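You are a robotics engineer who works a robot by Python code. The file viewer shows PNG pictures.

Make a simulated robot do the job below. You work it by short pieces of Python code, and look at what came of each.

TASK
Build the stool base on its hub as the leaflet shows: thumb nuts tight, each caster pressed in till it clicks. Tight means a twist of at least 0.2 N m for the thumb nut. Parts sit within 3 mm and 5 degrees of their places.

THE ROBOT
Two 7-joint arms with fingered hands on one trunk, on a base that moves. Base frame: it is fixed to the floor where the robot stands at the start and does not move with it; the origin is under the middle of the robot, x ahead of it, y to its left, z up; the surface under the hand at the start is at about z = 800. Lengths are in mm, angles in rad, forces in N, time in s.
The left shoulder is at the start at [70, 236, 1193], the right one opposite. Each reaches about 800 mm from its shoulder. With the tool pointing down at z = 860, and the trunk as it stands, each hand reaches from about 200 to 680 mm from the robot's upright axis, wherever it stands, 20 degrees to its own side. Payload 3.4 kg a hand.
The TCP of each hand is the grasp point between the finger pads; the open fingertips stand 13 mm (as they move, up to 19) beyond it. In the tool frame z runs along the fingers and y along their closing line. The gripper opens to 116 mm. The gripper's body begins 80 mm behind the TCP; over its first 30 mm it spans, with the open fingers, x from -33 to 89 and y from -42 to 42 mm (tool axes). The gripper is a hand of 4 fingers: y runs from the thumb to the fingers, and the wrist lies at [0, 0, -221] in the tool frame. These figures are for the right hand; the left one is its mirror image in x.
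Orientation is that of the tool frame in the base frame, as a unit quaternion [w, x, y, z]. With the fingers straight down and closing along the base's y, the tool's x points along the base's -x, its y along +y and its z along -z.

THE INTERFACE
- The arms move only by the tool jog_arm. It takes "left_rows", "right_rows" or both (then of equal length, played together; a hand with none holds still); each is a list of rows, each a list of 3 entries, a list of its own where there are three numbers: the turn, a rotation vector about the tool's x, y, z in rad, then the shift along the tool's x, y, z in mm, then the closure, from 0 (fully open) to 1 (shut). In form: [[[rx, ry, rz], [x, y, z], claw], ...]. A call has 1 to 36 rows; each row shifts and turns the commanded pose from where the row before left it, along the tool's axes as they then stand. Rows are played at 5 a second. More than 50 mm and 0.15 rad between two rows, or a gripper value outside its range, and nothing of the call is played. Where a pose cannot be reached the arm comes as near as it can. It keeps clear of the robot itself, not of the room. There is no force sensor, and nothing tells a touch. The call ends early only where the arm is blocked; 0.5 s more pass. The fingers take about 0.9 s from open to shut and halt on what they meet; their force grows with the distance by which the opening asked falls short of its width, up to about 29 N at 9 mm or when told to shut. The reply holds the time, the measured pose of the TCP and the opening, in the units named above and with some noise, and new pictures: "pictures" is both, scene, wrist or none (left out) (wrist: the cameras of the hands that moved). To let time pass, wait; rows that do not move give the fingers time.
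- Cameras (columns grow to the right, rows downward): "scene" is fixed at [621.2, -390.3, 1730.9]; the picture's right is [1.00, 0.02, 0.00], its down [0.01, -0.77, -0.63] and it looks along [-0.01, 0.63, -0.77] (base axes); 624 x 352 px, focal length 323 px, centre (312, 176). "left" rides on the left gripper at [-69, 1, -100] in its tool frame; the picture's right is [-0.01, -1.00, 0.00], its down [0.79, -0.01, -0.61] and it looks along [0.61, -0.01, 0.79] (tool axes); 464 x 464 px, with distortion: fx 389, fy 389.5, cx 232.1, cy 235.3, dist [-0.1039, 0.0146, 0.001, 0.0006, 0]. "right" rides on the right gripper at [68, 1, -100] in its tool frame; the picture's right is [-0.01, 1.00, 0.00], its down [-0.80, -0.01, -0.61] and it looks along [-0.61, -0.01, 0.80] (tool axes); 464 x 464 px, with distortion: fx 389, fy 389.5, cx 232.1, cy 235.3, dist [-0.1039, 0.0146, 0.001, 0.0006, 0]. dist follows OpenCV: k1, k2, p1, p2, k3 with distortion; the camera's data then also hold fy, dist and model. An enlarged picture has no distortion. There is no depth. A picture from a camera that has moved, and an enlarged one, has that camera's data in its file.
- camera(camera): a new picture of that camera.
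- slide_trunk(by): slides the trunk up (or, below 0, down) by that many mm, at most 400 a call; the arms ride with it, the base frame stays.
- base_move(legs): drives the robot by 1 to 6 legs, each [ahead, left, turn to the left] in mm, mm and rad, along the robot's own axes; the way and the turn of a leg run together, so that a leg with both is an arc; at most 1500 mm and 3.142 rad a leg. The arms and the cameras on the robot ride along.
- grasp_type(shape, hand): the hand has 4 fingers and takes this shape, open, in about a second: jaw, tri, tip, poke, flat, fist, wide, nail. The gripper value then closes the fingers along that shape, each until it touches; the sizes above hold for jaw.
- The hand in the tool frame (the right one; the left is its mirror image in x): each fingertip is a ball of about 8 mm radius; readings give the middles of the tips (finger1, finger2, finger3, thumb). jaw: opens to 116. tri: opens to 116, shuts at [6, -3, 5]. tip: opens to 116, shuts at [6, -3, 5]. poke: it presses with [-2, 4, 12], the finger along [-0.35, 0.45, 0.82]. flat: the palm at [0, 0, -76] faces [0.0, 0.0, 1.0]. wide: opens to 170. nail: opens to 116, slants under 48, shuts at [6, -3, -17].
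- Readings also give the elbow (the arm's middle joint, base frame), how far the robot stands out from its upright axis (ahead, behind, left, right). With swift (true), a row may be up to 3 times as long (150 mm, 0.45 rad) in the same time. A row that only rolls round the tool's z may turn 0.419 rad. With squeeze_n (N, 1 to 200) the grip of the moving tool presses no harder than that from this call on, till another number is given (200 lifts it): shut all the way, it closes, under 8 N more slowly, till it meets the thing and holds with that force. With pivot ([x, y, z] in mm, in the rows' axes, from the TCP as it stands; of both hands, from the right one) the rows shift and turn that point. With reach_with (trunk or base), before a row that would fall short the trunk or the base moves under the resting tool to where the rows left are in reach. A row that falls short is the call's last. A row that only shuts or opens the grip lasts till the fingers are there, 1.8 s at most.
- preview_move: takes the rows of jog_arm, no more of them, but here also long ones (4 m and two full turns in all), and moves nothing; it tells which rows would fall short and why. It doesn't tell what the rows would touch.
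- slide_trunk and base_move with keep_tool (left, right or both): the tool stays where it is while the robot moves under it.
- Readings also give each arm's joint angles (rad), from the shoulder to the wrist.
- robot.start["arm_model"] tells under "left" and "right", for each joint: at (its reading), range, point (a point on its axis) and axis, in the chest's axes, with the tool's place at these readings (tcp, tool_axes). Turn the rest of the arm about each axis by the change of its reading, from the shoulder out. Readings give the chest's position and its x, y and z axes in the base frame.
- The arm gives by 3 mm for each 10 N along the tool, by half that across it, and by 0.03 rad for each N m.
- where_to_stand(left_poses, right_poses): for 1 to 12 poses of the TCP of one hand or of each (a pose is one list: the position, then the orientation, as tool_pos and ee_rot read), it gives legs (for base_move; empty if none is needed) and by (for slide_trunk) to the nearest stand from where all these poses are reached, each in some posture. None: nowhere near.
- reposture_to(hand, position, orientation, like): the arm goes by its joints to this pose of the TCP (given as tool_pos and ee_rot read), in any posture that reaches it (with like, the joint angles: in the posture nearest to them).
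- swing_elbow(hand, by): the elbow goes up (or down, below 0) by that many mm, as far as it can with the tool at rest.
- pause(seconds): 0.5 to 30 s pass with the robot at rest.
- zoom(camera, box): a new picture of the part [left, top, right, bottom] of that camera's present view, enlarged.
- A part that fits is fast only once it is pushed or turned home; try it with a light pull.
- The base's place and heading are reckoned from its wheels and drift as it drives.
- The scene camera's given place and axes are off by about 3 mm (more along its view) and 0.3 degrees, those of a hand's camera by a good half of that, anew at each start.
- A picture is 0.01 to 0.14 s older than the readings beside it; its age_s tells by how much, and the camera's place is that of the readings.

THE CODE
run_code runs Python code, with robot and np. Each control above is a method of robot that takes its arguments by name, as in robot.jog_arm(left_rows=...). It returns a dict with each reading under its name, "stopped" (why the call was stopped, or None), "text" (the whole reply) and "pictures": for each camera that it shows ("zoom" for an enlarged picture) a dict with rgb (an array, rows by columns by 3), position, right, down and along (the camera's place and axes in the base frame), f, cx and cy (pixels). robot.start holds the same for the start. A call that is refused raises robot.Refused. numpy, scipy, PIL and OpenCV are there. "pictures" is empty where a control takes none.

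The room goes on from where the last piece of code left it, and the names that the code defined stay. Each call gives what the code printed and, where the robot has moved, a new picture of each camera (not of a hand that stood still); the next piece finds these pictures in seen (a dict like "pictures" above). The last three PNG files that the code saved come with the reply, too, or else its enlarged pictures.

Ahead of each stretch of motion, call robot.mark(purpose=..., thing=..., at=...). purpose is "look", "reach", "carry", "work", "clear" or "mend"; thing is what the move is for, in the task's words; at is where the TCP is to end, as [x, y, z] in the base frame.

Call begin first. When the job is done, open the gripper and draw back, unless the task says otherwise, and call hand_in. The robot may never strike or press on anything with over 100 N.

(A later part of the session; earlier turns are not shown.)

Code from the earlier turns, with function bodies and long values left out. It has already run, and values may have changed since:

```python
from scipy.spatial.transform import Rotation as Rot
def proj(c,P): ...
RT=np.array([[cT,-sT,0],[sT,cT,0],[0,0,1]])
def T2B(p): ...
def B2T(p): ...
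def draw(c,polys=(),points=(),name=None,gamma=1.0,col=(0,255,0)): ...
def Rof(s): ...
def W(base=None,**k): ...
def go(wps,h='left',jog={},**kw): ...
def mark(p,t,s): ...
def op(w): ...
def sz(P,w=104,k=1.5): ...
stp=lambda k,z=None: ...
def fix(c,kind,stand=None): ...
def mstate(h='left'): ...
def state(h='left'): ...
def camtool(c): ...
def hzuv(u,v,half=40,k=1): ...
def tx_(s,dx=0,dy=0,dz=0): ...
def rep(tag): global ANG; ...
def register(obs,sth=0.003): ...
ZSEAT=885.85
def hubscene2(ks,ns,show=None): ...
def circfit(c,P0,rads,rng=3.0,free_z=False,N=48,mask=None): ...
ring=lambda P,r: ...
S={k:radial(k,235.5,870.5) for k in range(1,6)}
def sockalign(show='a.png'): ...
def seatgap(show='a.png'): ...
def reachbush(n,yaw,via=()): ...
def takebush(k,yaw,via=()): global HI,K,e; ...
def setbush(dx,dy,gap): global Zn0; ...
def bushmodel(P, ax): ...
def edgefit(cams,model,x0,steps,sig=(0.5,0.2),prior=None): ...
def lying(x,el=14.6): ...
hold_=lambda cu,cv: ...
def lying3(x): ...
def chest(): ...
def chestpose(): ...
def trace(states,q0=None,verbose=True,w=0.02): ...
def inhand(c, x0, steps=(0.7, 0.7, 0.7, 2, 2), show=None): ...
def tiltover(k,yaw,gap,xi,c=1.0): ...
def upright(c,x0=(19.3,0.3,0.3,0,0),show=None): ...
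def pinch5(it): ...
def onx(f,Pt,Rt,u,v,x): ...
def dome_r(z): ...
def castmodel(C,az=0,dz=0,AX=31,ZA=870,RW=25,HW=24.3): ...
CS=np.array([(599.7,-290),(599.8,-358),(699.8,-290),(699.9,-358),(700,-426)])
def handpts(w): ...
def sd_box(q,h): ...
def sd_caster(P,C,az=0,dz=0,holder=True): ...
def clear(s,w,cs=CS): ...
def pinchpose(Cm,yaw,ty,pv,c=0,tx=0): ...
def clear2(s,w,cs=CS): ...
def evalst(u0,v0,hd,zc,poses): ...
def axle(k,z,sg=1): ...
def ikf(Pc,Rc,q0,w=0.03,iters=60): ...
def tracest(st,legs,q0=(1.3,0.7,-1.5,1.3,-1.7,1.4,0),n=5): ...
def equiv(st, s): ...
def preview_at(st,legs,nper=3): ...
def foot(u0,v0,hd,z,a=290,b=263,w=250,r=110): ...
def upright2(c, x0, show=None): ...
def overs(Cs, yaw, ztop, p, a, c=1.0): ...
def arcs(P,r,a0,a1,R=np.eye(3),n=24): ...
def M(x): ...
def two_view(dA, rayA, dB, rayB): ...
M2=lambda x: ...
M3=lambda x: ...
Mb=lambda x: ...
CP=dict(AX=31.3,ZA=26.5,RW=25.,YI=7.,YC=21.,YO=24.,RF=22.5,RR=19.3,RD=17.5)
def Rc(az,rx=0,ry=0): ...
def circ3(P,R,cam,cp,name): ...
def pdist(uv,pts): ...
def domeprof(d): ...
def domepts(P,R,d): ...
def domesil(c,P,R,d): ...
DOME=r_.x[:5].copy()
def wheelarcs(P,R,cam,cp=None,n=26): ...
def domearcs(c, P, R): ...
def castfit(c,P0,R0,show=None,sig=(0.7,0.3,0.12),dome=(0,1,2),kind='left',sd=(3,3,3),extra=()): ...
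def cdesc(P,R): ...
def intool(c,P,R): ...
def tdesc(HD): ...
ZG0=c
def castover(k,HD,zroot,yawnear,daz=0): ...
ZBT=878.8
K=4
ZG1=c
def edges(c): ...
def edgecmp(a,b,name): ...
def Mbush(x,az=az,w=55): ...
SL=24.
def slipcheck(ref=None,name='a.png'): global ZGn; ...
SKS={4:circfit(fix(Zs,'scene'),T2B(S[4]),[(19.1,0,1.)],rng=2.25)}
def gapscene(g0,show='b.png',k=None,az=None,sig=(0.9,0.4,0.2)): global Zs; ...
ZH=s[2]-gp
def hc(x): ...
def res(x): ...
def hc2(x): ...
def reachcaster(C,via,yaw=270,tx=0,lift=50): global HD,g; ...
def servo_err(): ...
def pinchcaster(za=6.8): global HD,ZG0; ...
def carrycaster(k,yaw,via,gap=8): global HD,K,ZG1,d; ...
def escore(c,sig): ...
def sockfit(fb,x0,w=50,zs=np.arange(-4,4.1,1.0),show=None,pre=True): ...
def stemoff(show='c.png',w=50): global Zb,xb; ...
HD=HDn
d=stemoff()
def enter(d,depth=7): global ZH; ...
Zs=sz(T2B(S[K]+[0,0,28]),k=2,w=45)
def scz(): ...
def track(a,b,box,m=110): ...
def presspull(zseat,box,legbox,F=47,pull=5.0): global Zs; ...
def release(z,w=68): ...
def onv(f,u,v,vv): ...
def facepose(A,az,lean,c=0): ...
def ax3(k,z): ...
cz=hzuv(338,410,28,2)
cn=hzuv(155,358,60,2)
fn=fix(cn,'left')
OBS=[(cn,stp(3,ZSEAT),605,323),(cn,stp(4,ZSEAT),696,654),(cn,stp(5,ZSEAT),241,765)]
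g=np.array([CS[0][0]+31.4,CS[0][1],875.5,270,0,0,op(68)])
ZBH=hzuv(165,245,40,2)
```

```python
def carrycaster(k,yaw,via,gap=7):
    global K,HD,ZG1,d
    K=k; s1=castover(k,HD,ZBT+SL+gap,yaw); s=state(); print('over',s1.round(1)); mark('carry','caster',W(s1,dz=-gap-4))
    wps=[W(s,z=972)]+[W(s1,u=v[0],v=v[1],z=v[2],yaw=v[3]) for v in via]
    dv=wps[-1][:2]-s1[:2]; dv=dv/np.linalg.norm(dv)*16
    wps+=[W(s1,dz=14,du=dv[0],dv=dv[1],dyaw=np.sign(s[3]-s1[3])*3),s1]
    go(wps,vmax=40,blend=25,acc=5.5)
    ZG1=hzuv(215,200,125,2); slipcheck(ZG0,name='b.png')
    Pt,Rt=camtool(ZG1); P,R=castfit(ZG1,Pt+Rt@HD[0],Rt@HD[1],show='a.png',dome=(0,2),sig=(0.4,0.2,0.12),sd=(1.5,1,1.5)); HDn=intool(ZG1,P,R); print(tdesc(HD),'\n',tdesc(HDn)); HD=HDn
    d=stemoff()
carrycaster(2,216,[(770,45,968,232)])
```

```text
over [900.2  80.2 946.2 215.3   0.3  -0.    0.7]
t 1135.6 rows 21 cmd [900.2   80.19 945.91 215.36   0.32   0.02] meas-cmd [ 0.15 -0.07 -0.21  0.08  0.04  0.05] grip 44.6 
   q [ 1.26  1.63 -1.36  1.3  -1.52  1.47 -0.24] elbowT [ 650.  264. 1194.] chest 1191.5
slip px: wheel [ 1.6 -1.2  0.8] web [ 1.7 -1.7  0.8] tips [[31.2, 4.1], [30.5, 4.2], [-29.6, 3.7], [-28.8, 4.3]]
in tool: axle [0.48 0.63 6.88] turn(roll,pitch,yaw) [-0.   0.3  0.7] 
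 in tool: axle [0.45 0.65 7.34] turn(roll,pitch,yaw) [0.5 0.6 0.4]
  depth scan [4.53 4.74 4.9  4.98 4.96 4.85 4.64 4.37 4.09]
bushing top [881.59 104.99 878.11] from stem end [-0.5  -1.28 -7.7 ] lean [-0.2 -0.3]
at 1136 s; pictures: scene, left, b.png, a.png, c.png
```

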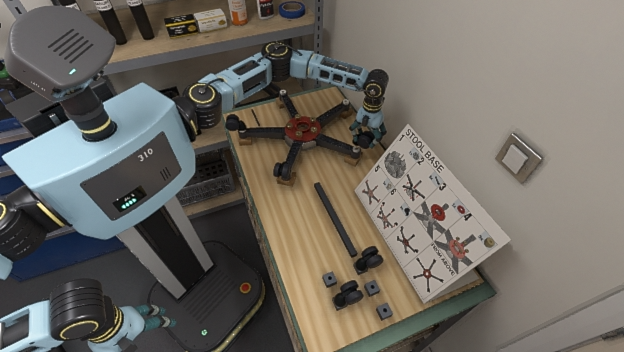

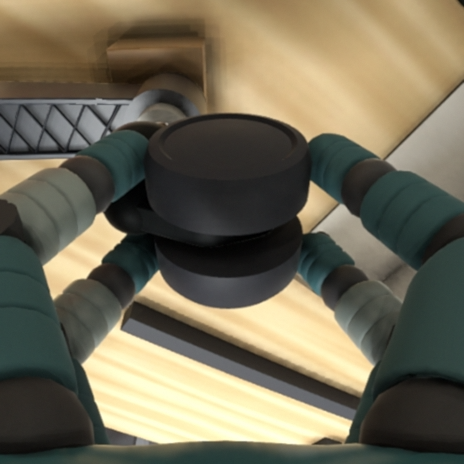

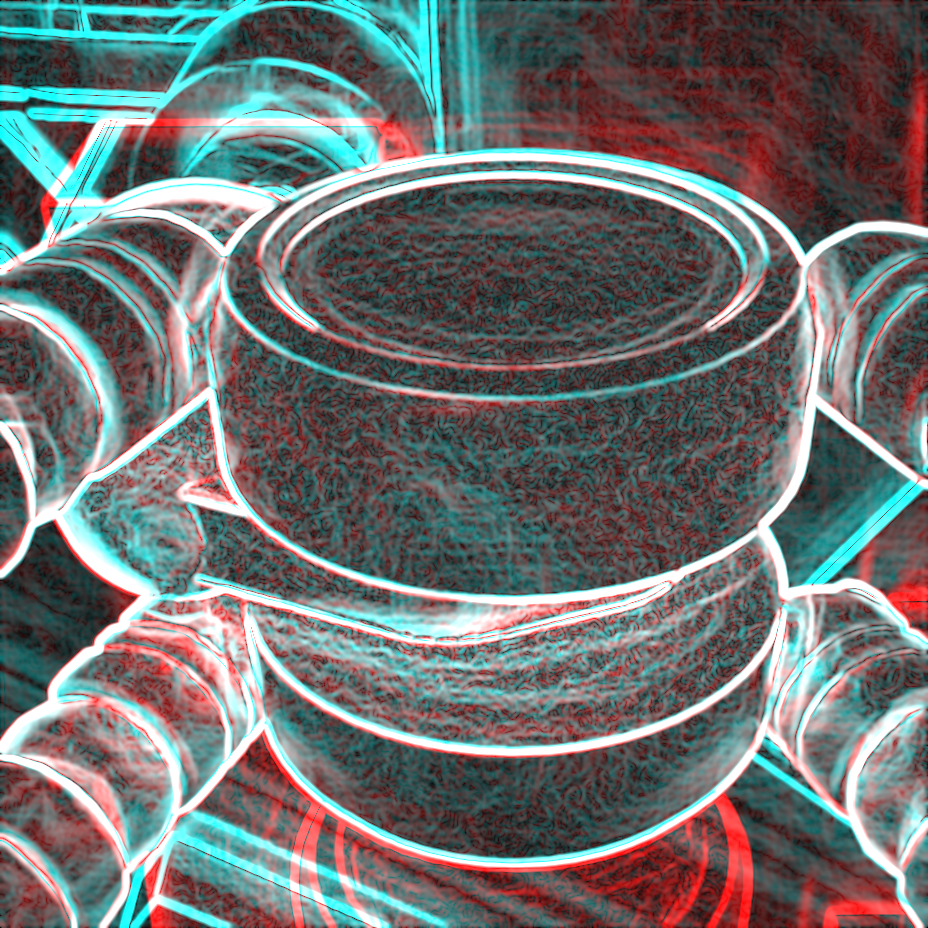

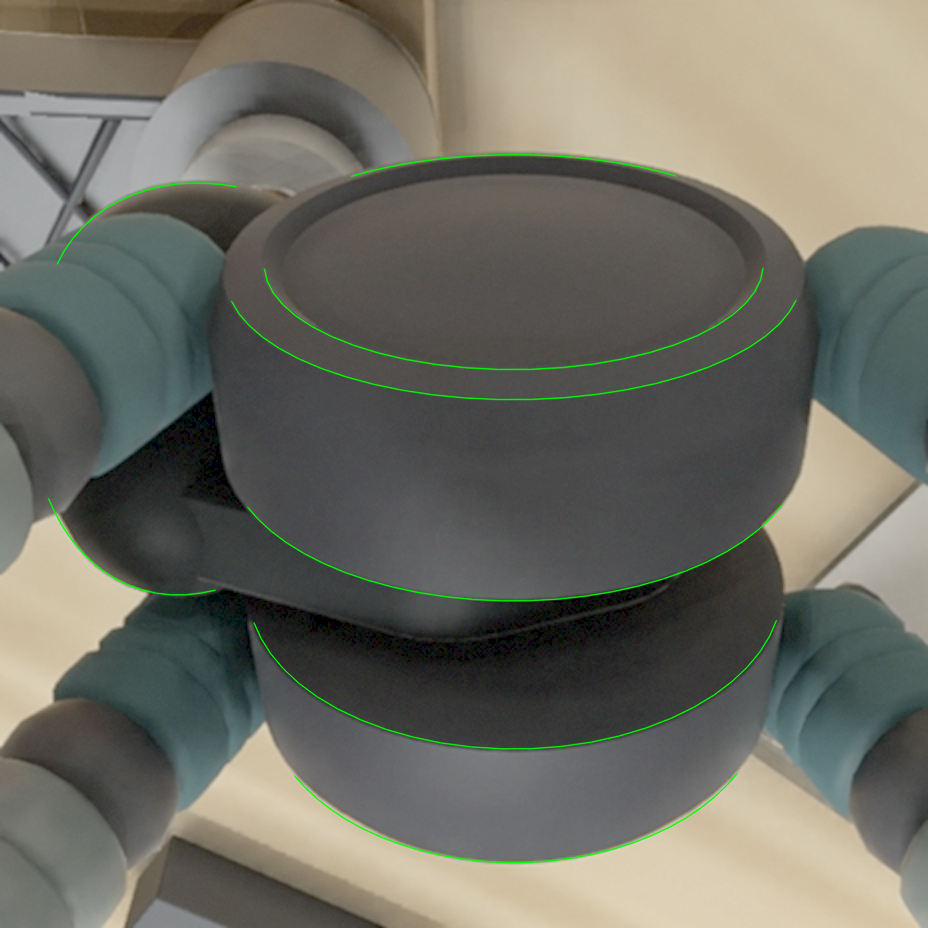

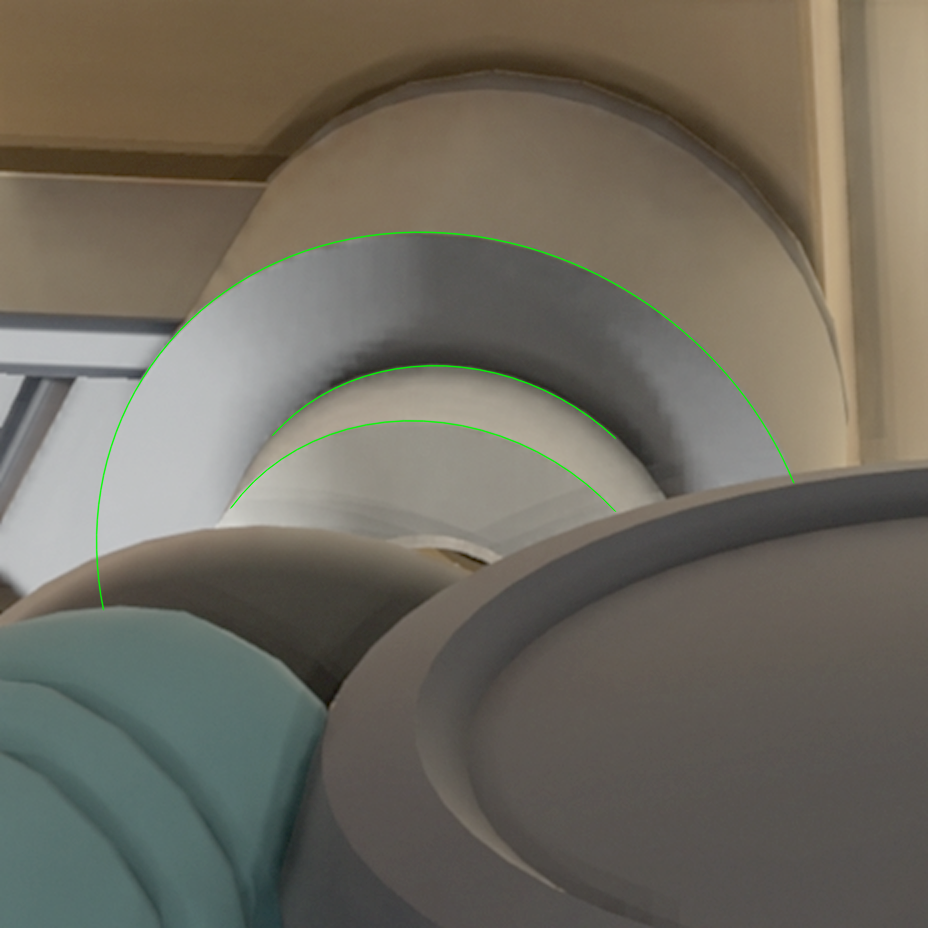

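```python
def enter(d,depth=7):
    global ZH
    e_=(mstate()-state())[:3]; c_=d[:2]+0.5*e_[:2]; s=state(); ZH=s[2]+d[2]-SL+0.5*e_[2]; mark('work','caster',W(s,z=ZH+2.5))
    go([W(s,du=c_[0],dv=c_[1],dz=min(-1.2,d[2]+4)),W(s,du=c_[0],dv=c_[1],dz=d[2]-depth)],vmax=3.5,blend=0.5,acc=3.5,jog=dict(free=False)); slipcheck(); print('cmd gap',state()[2]-ZH)
enter(d)
gp=gapscene(17)
```

```text
t 1136.9 rows 5 cmd [899.75  78.91 931.22 215.36   0.32   0.02] meas-cmd [-0.24 -0.28  0.88  0.08  0.04  0.05] grip 44.6 
   q [ 1.24  1.62 -1.38  1.3  -1.51  1.43 -0.23] elbowT [ 651.  259. 1192.] chest 1191.5
slip px: wheel [ 0.1 -0.   0.9] web [ 0.2 -0.1  0.9] tips [[31.2, 4.1], [30.5, 4.2], [-29.6, 3.7], [-28.8, 4.3]]
cmd gap 17.113603429877116
gap under the dome 15.82, heading off -1.1, pitch -0.6
at 1137 s; pictures: scene, left, a.png, b.png
```

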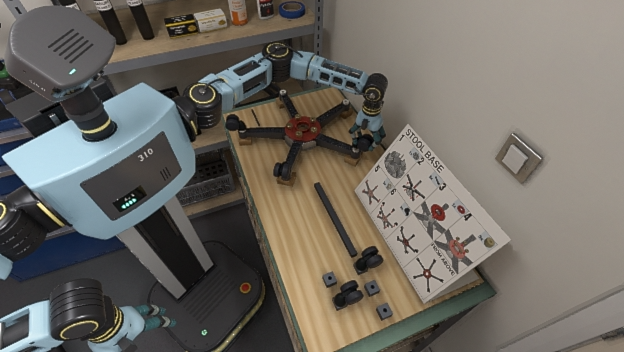

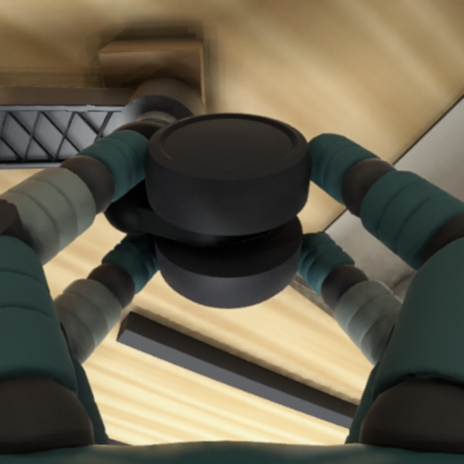

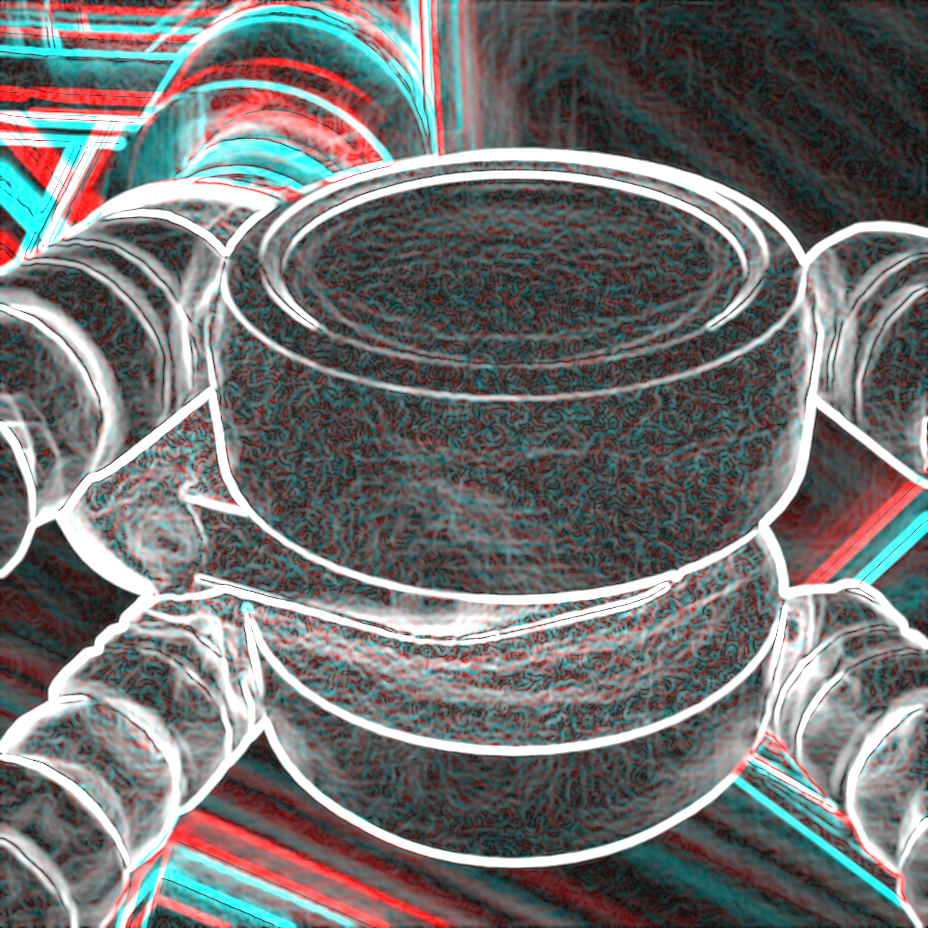

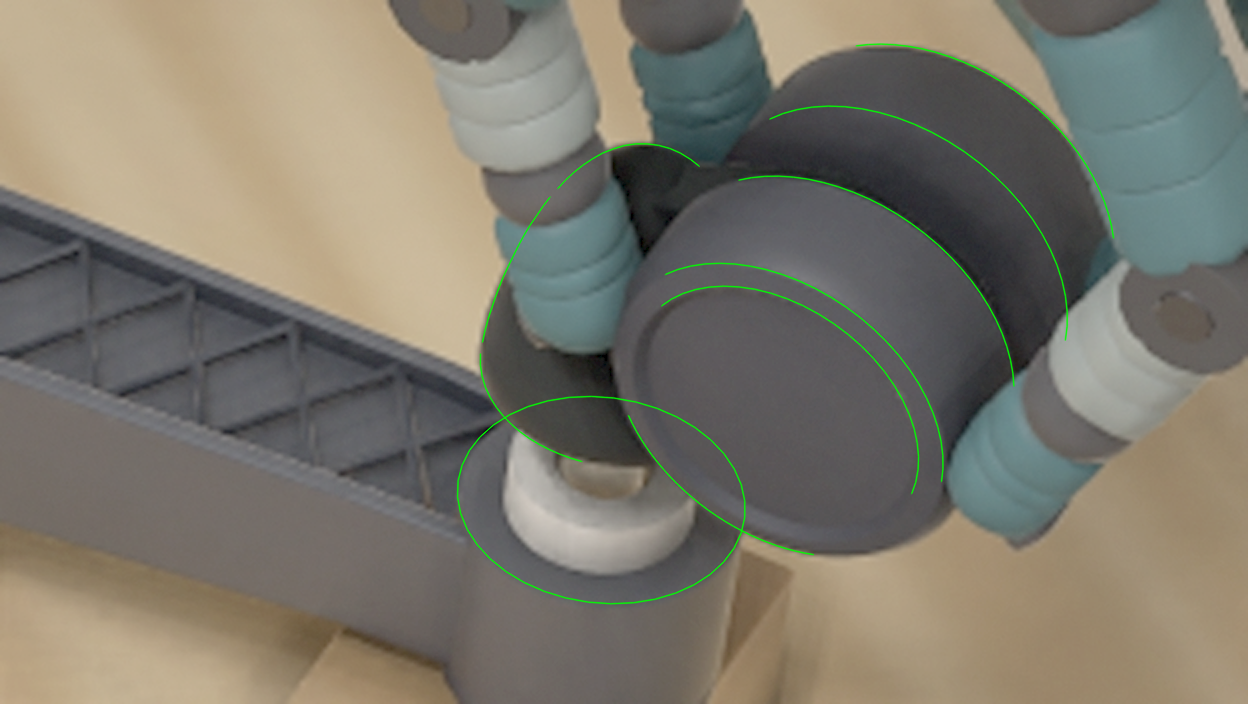

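```python
fs=fix(Zs,'scene'); Pw=T2B(S[K]+[10,-30,40]); ppm=proj(fs,Pw-[0,0,1])-proj(fs,Pw); print(ppm)
zseat=ZH+3.6; s=state()
go([W(s,z=zseat-2.5)],vmax=4,blend=0.5,acc=4,jog=dict(free=False,quiet=True,squeeze_n=200))
gp=gapscene(2.5); ZR=Zs; PICS=[ZR]; print('meas-cmd',(mstate()-state())[:3])
wb=(650,340,930,600); lb=(380,430,520,620)
for F in (30,45,58,70):
    go([W(s,z=zseat-F*0.3-F*0.045)],vmax=3,blend=0.5,acc=3,jog=dict(free=False,quiet=True))
    cur=scz(); PICS.append(cur); tw=np.array(track(ZR,cur,wb,m=45)); tl=np.array(track(ZR,cur,lb,m=30)); e_=(mstate()-state())[:3]
    print('F %.0f N'%(e_[2]/0.3),e_.round(1),'wheel',tw.round(1),'socket',tl.round(1),'deeper by %.2f'%((tw[:2]-tl[:2])@ppm/(ppm@ppm))); slipcheck()
    if e_[2]/0.3>66: break
edgecmp(ZR,cur,'c.png'); draw(cur,name='b.png',gamma=0.55)
```

```text
[-0.97  5.48]
gap under the dome 1.22, heading off -1.1, pitch -0.8
meas-cmd [-1.46  0.66  3.18]
F 35 N [-0.5  0.3 10.4] wheel [3.1 1.8 0.9] socket [0. 0. 1.] deeper by 0.21
slip px: wheel [2.  1.  0.9] web [0.6 2.2 0.9] tips [[29.8, 4.0], [30.5, 4.2], [-29.6, 3.7], [-28.8, 4.3]]
F 50 N [-0.6  0.3 15.1] wheel [2.9 1.9 0.9] socket [-0.1  0.1  1. ] deeper by 0.22
slip px: wheel [4.1 1.9 0.9] web [2.2 4.  0.9] tips [[29.8, 4.0], [30.5, 4.2], [-29.6, 3.7], [-28.8, 4.3]]
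F 59 N [-1.5  0.5 17.6] wheel [2.7 2.2 0.9] socket [-0.5  0.4  0.9] deeper by 0.22
slip px: wheel [6.4 4.6 0.9] web [3.2 8.6 0.9] tips [[29.8, 4.0], [30.5, 4.2], [-29.6, 3.7], [-28.8, 4.3]]
F 71 N [-1.8  0.7 21.4] wheel [2.5 2.  0.9] socket [-0.6  0.1  0.9] deeper by 0.24
slip px: wheel [9.4 6.  0.9] web [ 5.1 11.   0.9] tips [[29.0, 3.9], [29.2, 4.2], [-29.6, 3.7], [-28.8, 4.3]]
at 1141 s; pictures: scene, right, left, a.png, c.png, b.png
```

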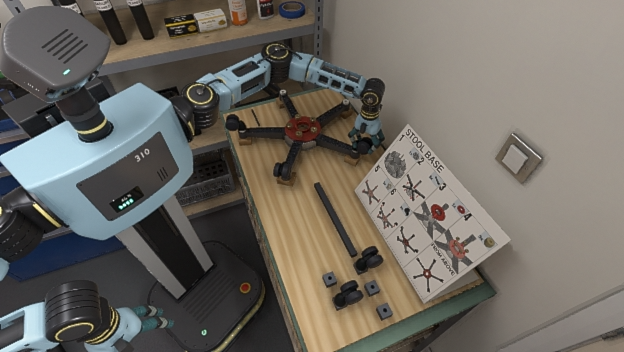

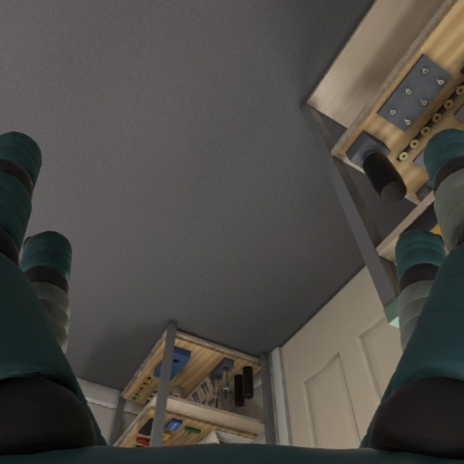

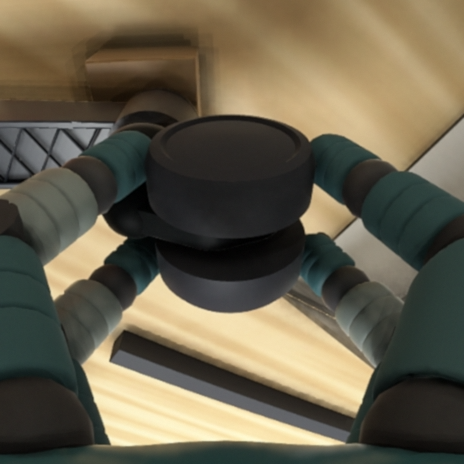

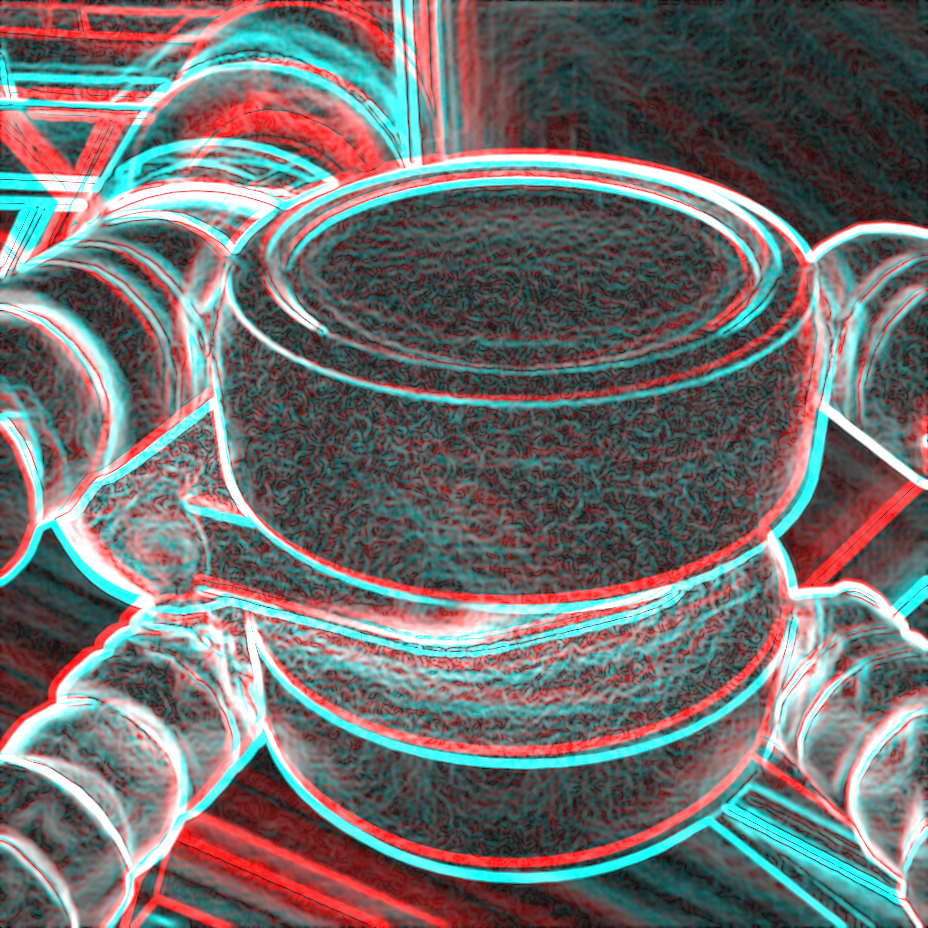

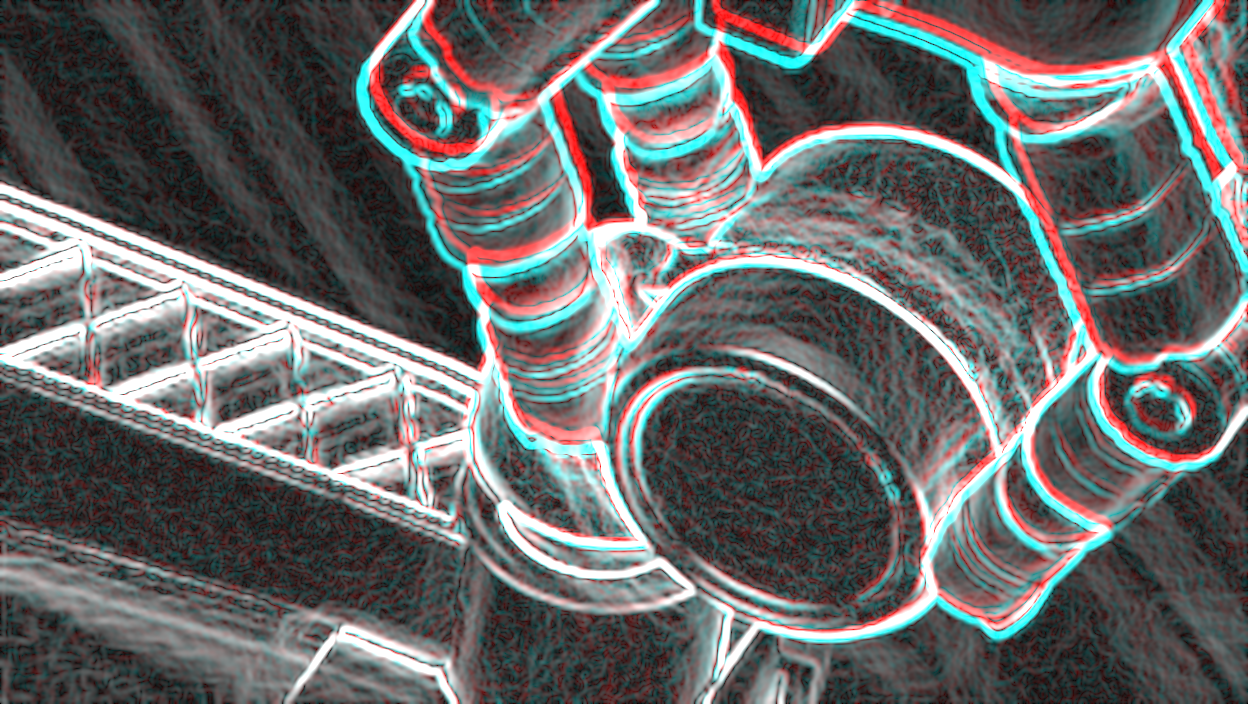

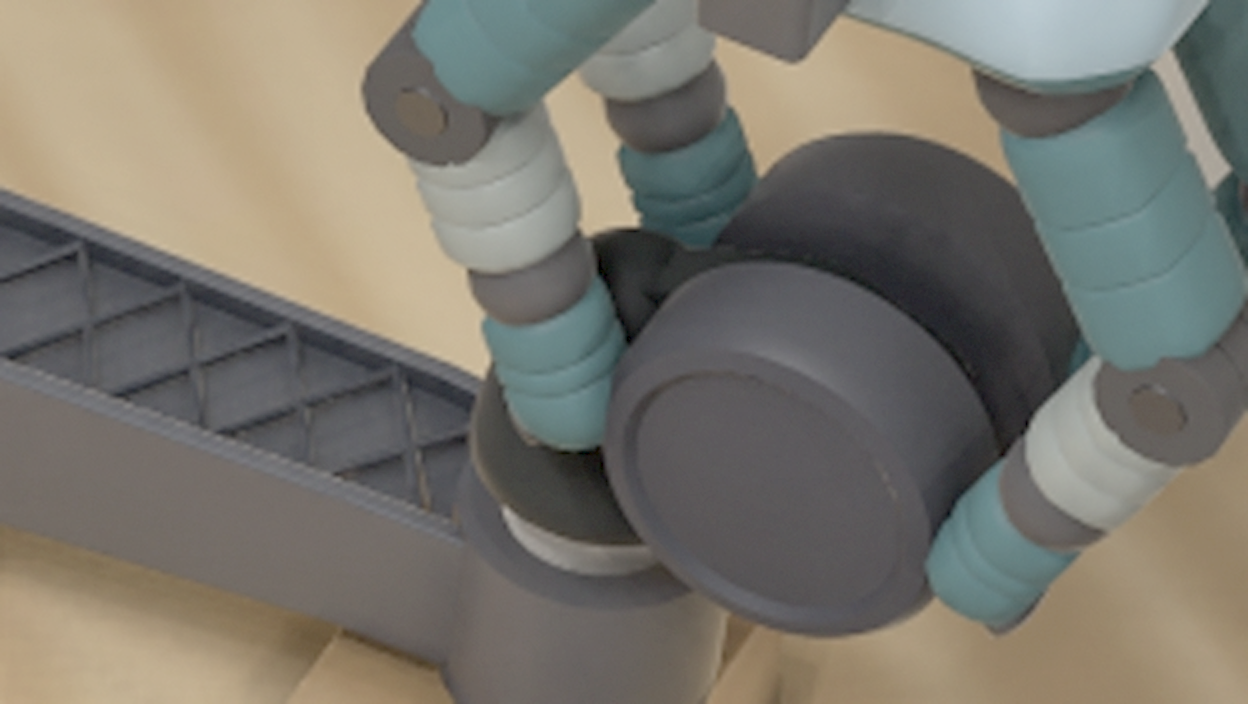

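```python
s=state(); A=cur
go([W(s,z=zseat+4.5)],vmax=5,blend=0.5,acc=5,jog=dict(free=False,quiet=True))
Zs=scz(); print('pull: meas-cmd',(mstate()-state())[:3],'caster px',np.round(track(A,Zs,wb,m=45),1),'socket px',np.round(track(A,Zs,lb,m=30),1)); edgecmp(A,Zs,'b.png'); slipcheck()
```

```text
pull: meas-cmd [ 0.05  1.04 -3.42] caster px [ 1.  -7.6  0.9] socket px [ 1.1 -5.9  1. ]
slip px: wheel [2.2 0.3 0.9] web [ 2.2 -1.1  0.9] tips [[29.9, 3.8], [30.4, 4.7], [-29.6, 3.7], [-28.8, 4.3]]
at 1143 s; pictures: scene, right, left, b.png, a.png
```

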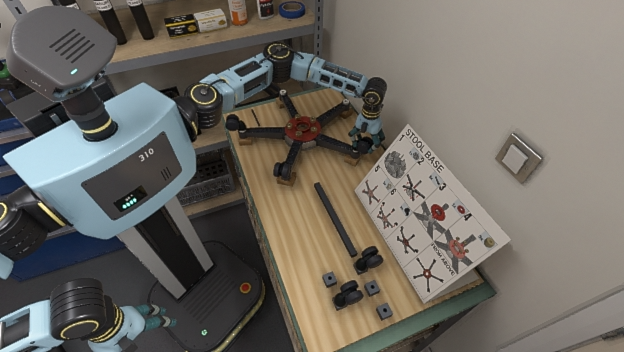

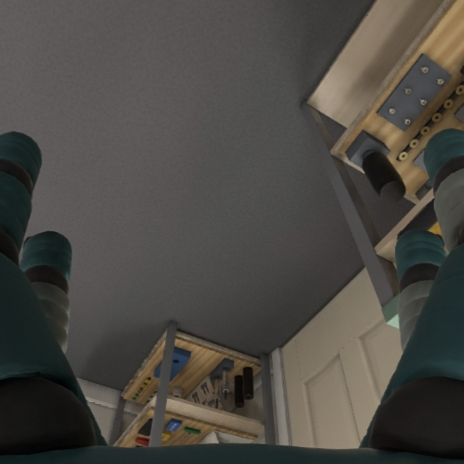

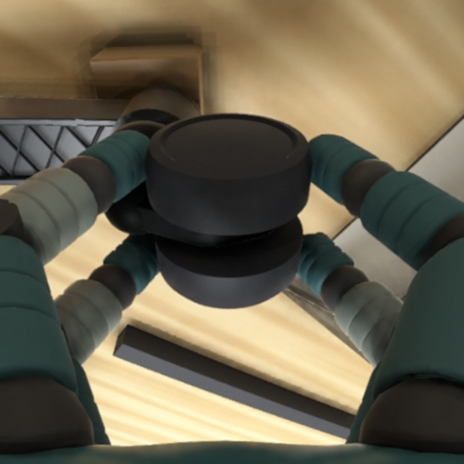

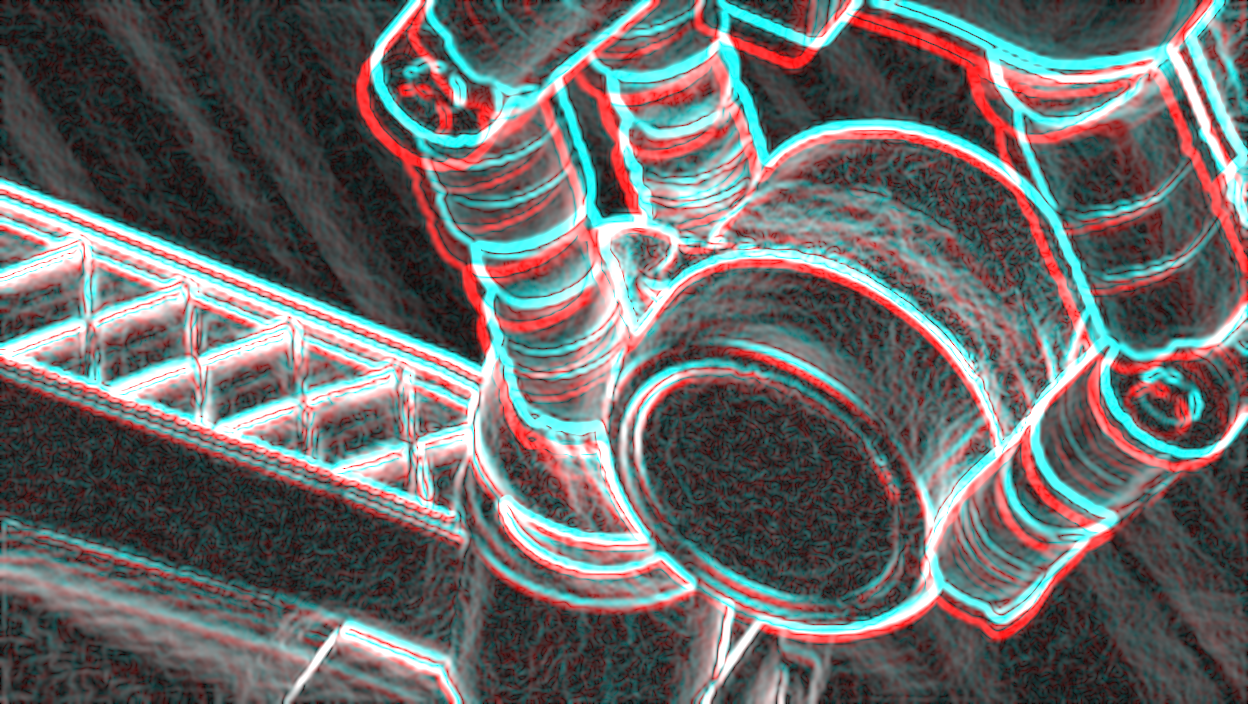

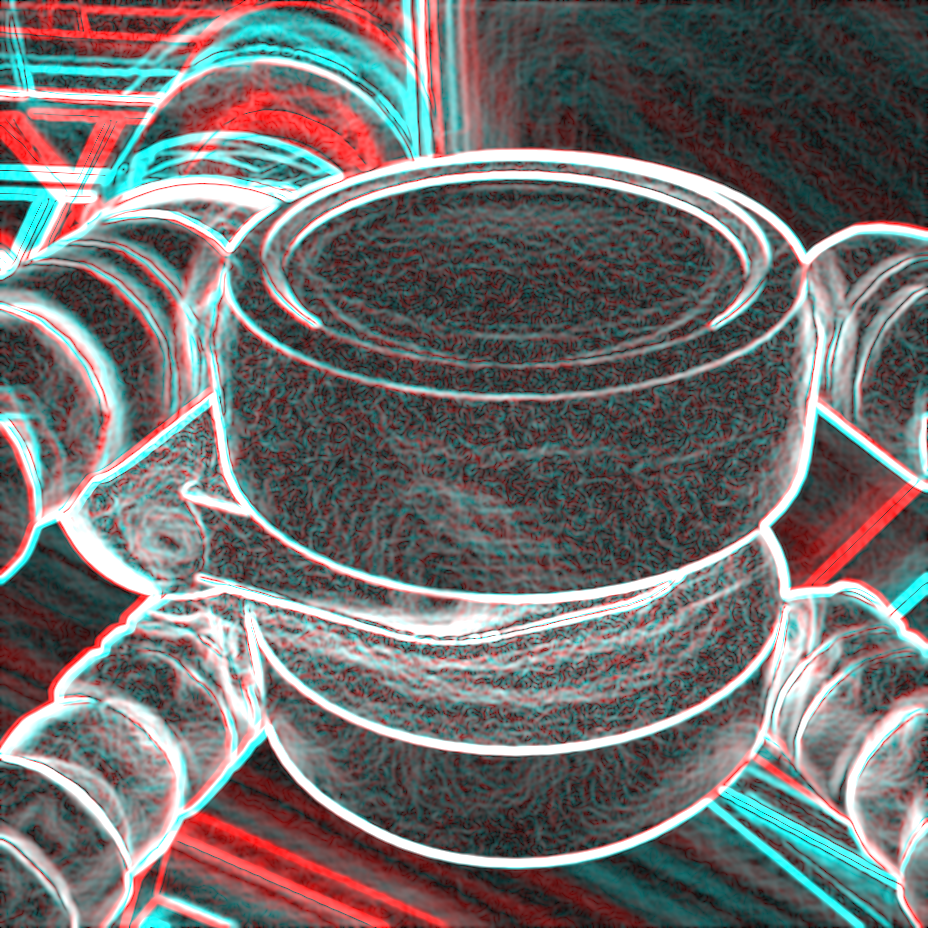

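```python
P,R=release(zseat-0.3)
s=state(); CC=CS[2]+[2.5,-1.0]; gC=facepose([CC[0]+31.4,CC[1],868.3],180,-30,op(66)); mark('reach','caster',gC); print(gC,clear2(gC,66,CS[[1]]))
wps=[W(s,dz=48),W(s,u=790,v=45,z=968,yaw=205,ty=-6,tx=0),W(gC,z=935,dv=30,dyaw=2,dty=2),W(gC,dz=24)]
go(wps,vmax=45,blend=25,acc=9)
ZF0=hzuv(232,235,130,2); f=fix(ZF0,'left')
def fullarcs(c,P,R):
    out=[]; t=np.linspace(0,2*np.pi,61); A=P+R@np.array([CP['AX'],0,CP['ZA']])
    for y,r in ((CP['YO'],CP['RF']),(CP['YC'],CP['RW']),(CP['YI'],CP['RW'])):
        for sg in (1,-1): out.append(A+np.c_[r*np.cos(t),sg*y+0*t,r*np.sin(t)]@R.T)
    return out+[domesil(c,P,R,DOME)[0]]
draw(f,polys=fullarcs(f,T2B([CC[0],CC[1],838.8]),Rc(0.5)),name='b.png',gamma=0.5); draw(f,name='c.png',gamma=0.45)
```

```text
stem root [880.4 105.1 881.4] axle [898.5  79.6 911. ] heading -54.5 roll 0.1 pitch -0.2
[ 731.55 -291.2   872.02  180.      0.    -30.      0.43] (34.4, 0, [19.0, -55.0, -47.0], 33.7)
t 1149.0 rows 16 cmd [ 731.32 -291.33  896.35  179.99    0.04  -30.01] meas-cmd [-0.63 -0.37  0.75  0.08  0.01 -0.12] grip 67.0 
   q [ 1.32  0.66 -1.52  1.36 -2.26  1.54  0.23] elbowT [ 644.    9. 1137.] chest 1194.0
at 1149 s; pictures: scene, left, a.png, b.png, c.png
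```

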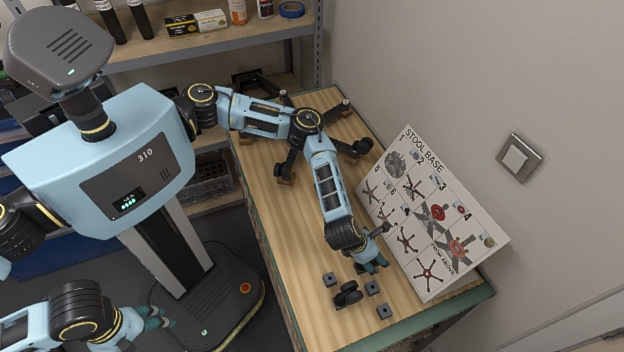

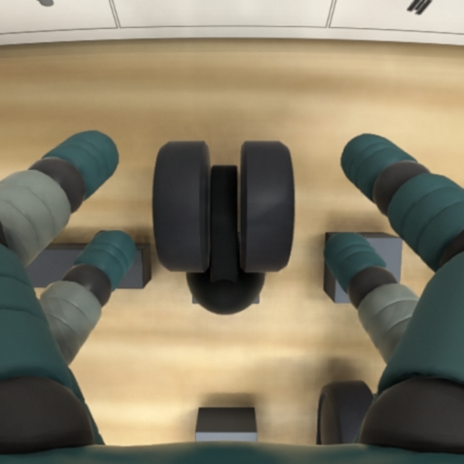

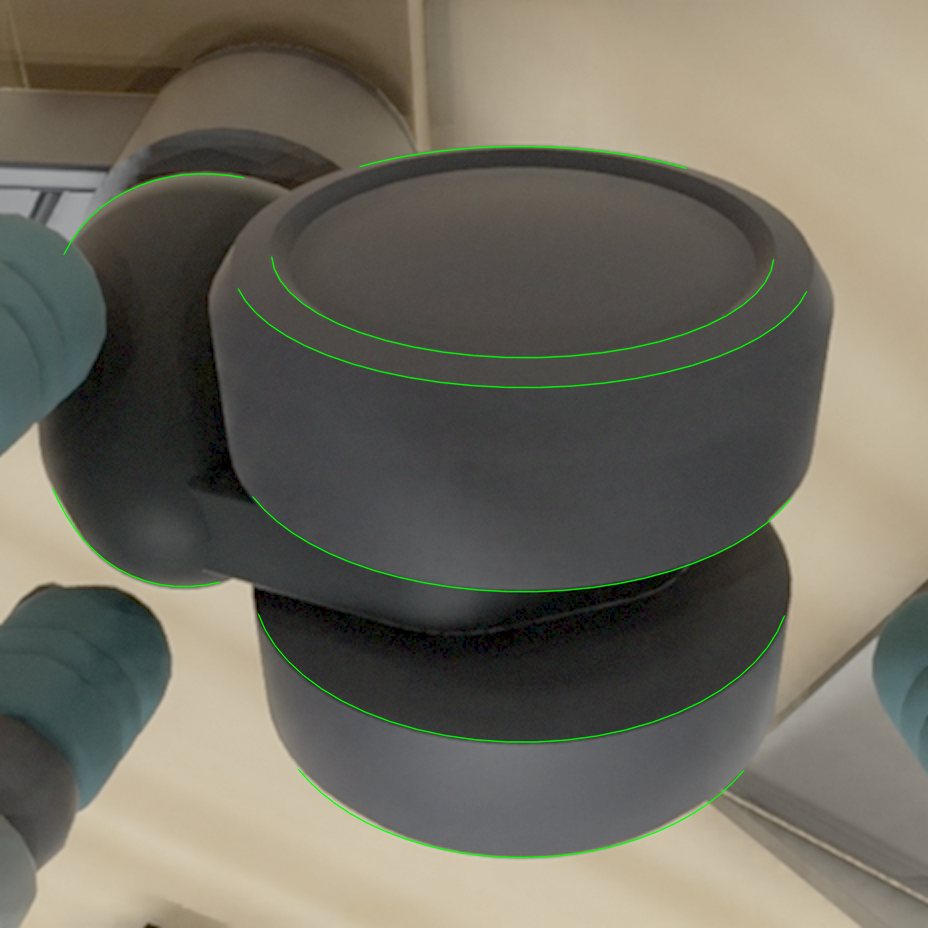

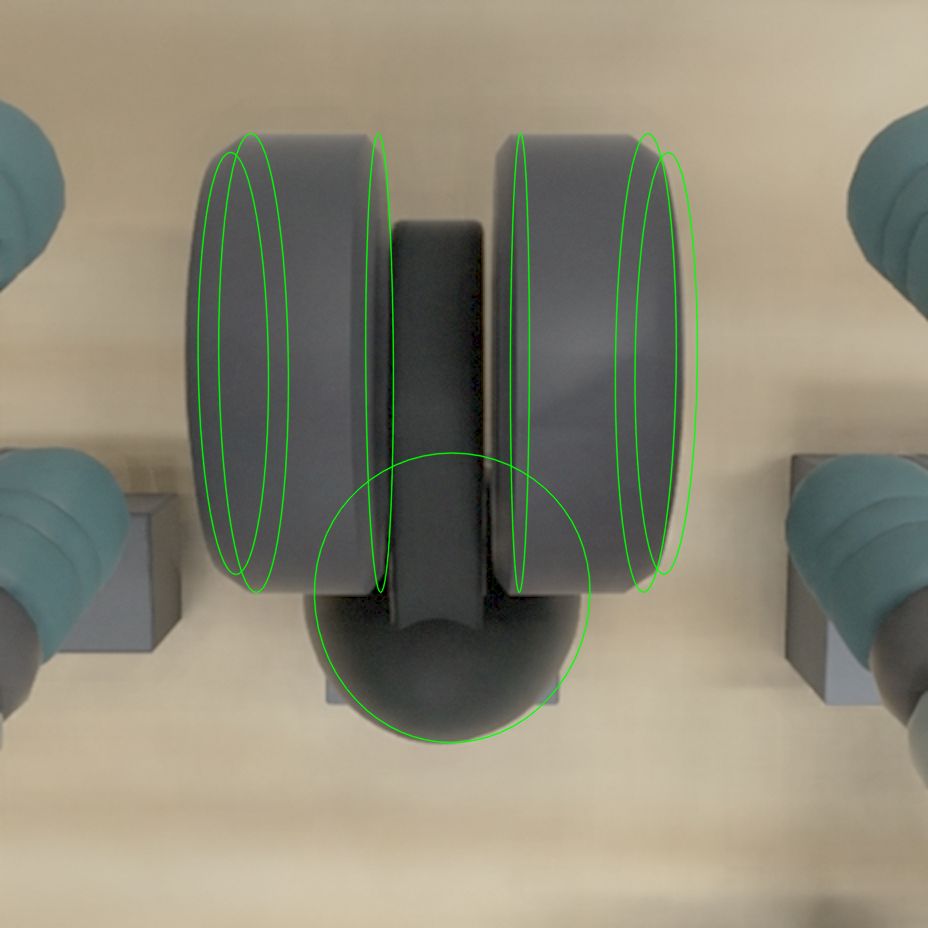

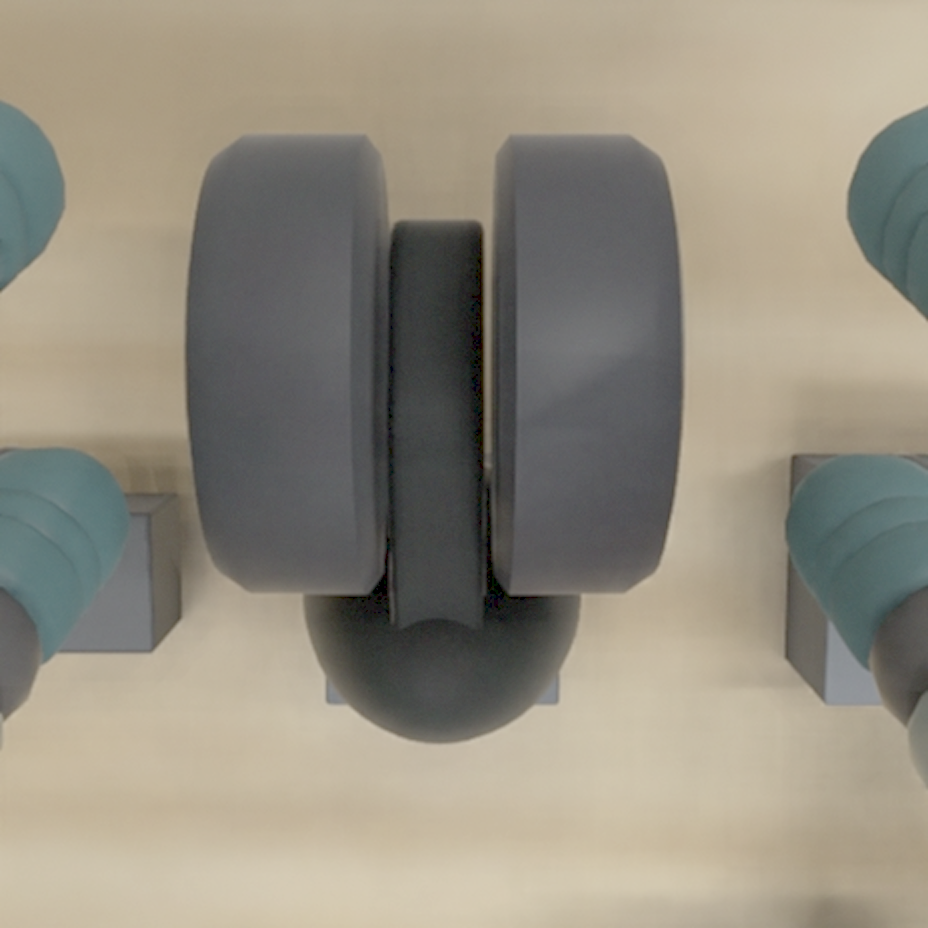

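```python
def toparcs(P,R,cam):
    A=P+R@np.array([CP['AX'],0,CP['ZA']]); q=R.T@(cam-A); a0=np.arctan2(q[2],q[0]); out=[]
    def ar(y,r,lo,hi,n=22):
        t=a0+np.radians(np.linspace(lo,hi,n)); return A+np.c_[r*np.cos(t),y+0*t,r*np.sin(t)]@R.T
    at=np.arccos(CP['RW']/np.hypot(q[0],q[2]))
    for sg in (1,-1):
        out.append(ar(sg*CP['YO'],CP['RF'],-40,40))
        for e in (1,-1):
            y=sg*np.linspace(9,19.5,8); out.append(A+np.c_[CP['RW']*np.cos(a0+e*at)+0*y,y,CP['RW']*np.sin(a0+e*at)+0*y]@R.T)
    return out
def topfit(c,P0,R0,show=None,sig=(1.0,0.4,0.15),sd=(1.5,1.5,3)):
    f=fix(c,'left'); A0=np.array([CP['AX'],0,CP['ZA']])
    X,uv=domesil(f,P0,R0,DOME); L=(X[:-1]-P0)@R0; L=L[L[:,0]<-1]; L=L[np.argsort(L[:,1])]; d_=np.r_[0,np.cumsum(np.linalg.norm(np.diff(proj(f,P0+L@R0.T),axis=0),axis=1))]; t=np.linspace(0,d_[-1],42)
    L=np.c_[[np.interp(t,d_,L[:,i]) for i in range(3)]].T; DA=[L[:14],L[14:28],L[28:]]
    def pose(x):
        R=R0@Rot.from_rotvec(np.radians(x[3:])).as_matrix(); return P0+R0@(A0+x[:3])-R@A0,R
    def M(x):
        P,R=pose(x); return toparcs(P,R,f['position'])+[P+D@R.T for D in DA]
    pr=lambda x:0.004*((x[3:]/np.array(sd))**2).sum()
    x=edgefit([f],M,np.zeros(6),[1,1,1,.7,.7,.7],sig=sig,prior=pr); x=edgefit([f],M,x,[.3,.3,.3,.5,.5,.5],sig=sig[-1:],prior=pr)
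    if show: draw(f,polys=M(x),name=show,gamma=0.5)
    return pose(x)
def tdesc2(HD,lean=-30):
    R0=Rof([0,0,0,180,0,lean]).T@RT
    return 'in tool: axle %s turn(roll,pitch,yaw) %s'%((HD[0]+HD[1]@[CP['AX'],0,CP['ZA']]).round(2),np.degrees(Rot.from_matrix(R0.T@HD[1]).as_rotvec()).round(1))
P,R=topfit(ZF0,T2B([CC[0],CC[1]+1.2,838.8]),Rc(0.8),show='b.png'); HD=intool(ZF0,P,R); print(cdesc(P,R),tdesc2(HD))
A=HD[0]+HD[1]@[CP['AX'],0,CP['ZA']]; d0=A-[0,0.3,5.0]; d=d0+0.6*servo_err(); print(d,B2T(Rof(state())@d)); assert np.abs(B2T(Rof(state())@d)-[0,0,-24]).max()<4
s=state(); s1=tx_(s,*d); go([W(s1,z=s[2]-10),s1],vmax=8,blend=2,acc=5)
ZF1=hzuv(232,235,130,2); Pt,Rt=camtool(ZF1); P,R=topfit(ZF1,Pt+Rt@(HD[0]-d0),Rt@HD[1],show='a.png'); HD=intool(ZF1,P,R); print(cdesc(P,R),tdesc2(HD))
```

```text
stem root [ 702.  -289.7  838.5] axle [ 733.4 -289.5  868. ] heading 0.5 roll 0.1 pitch -0.1 in tool: axle [12.65  2.17 26.18] turn(roll,pitch,yaw) [-0.   0.1  0.5]
[12.75  1.65 20.6 ] [ -0.73   1.64 -24.22]
t 1150.2 rows 4 cmd [ 730.75 -289.42  872.15  180.      0.02  -30.03] meas-cmd [ 0.47  1.07  0.15 -0.   -0.11 -0.12] grip 67.0 
   q [ 1.28  0.65 -1.53  1.33 -2.29  1.49  0.25] elbowT [ 637.   12. 1126.] chest 1194.0
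stem root [ 701.5 -289.7  839.5] axle [ 733.2 -289.5  868.7] heading 0.5 roll -0.1 pitch 0.6 in tool: axle [ 0.42 -0.99  4.79] turn(roll,pitch,yaw) [-0.2  0.6  0.4]
at 1150 s; pictures: scene, left, b.png, a.png
```

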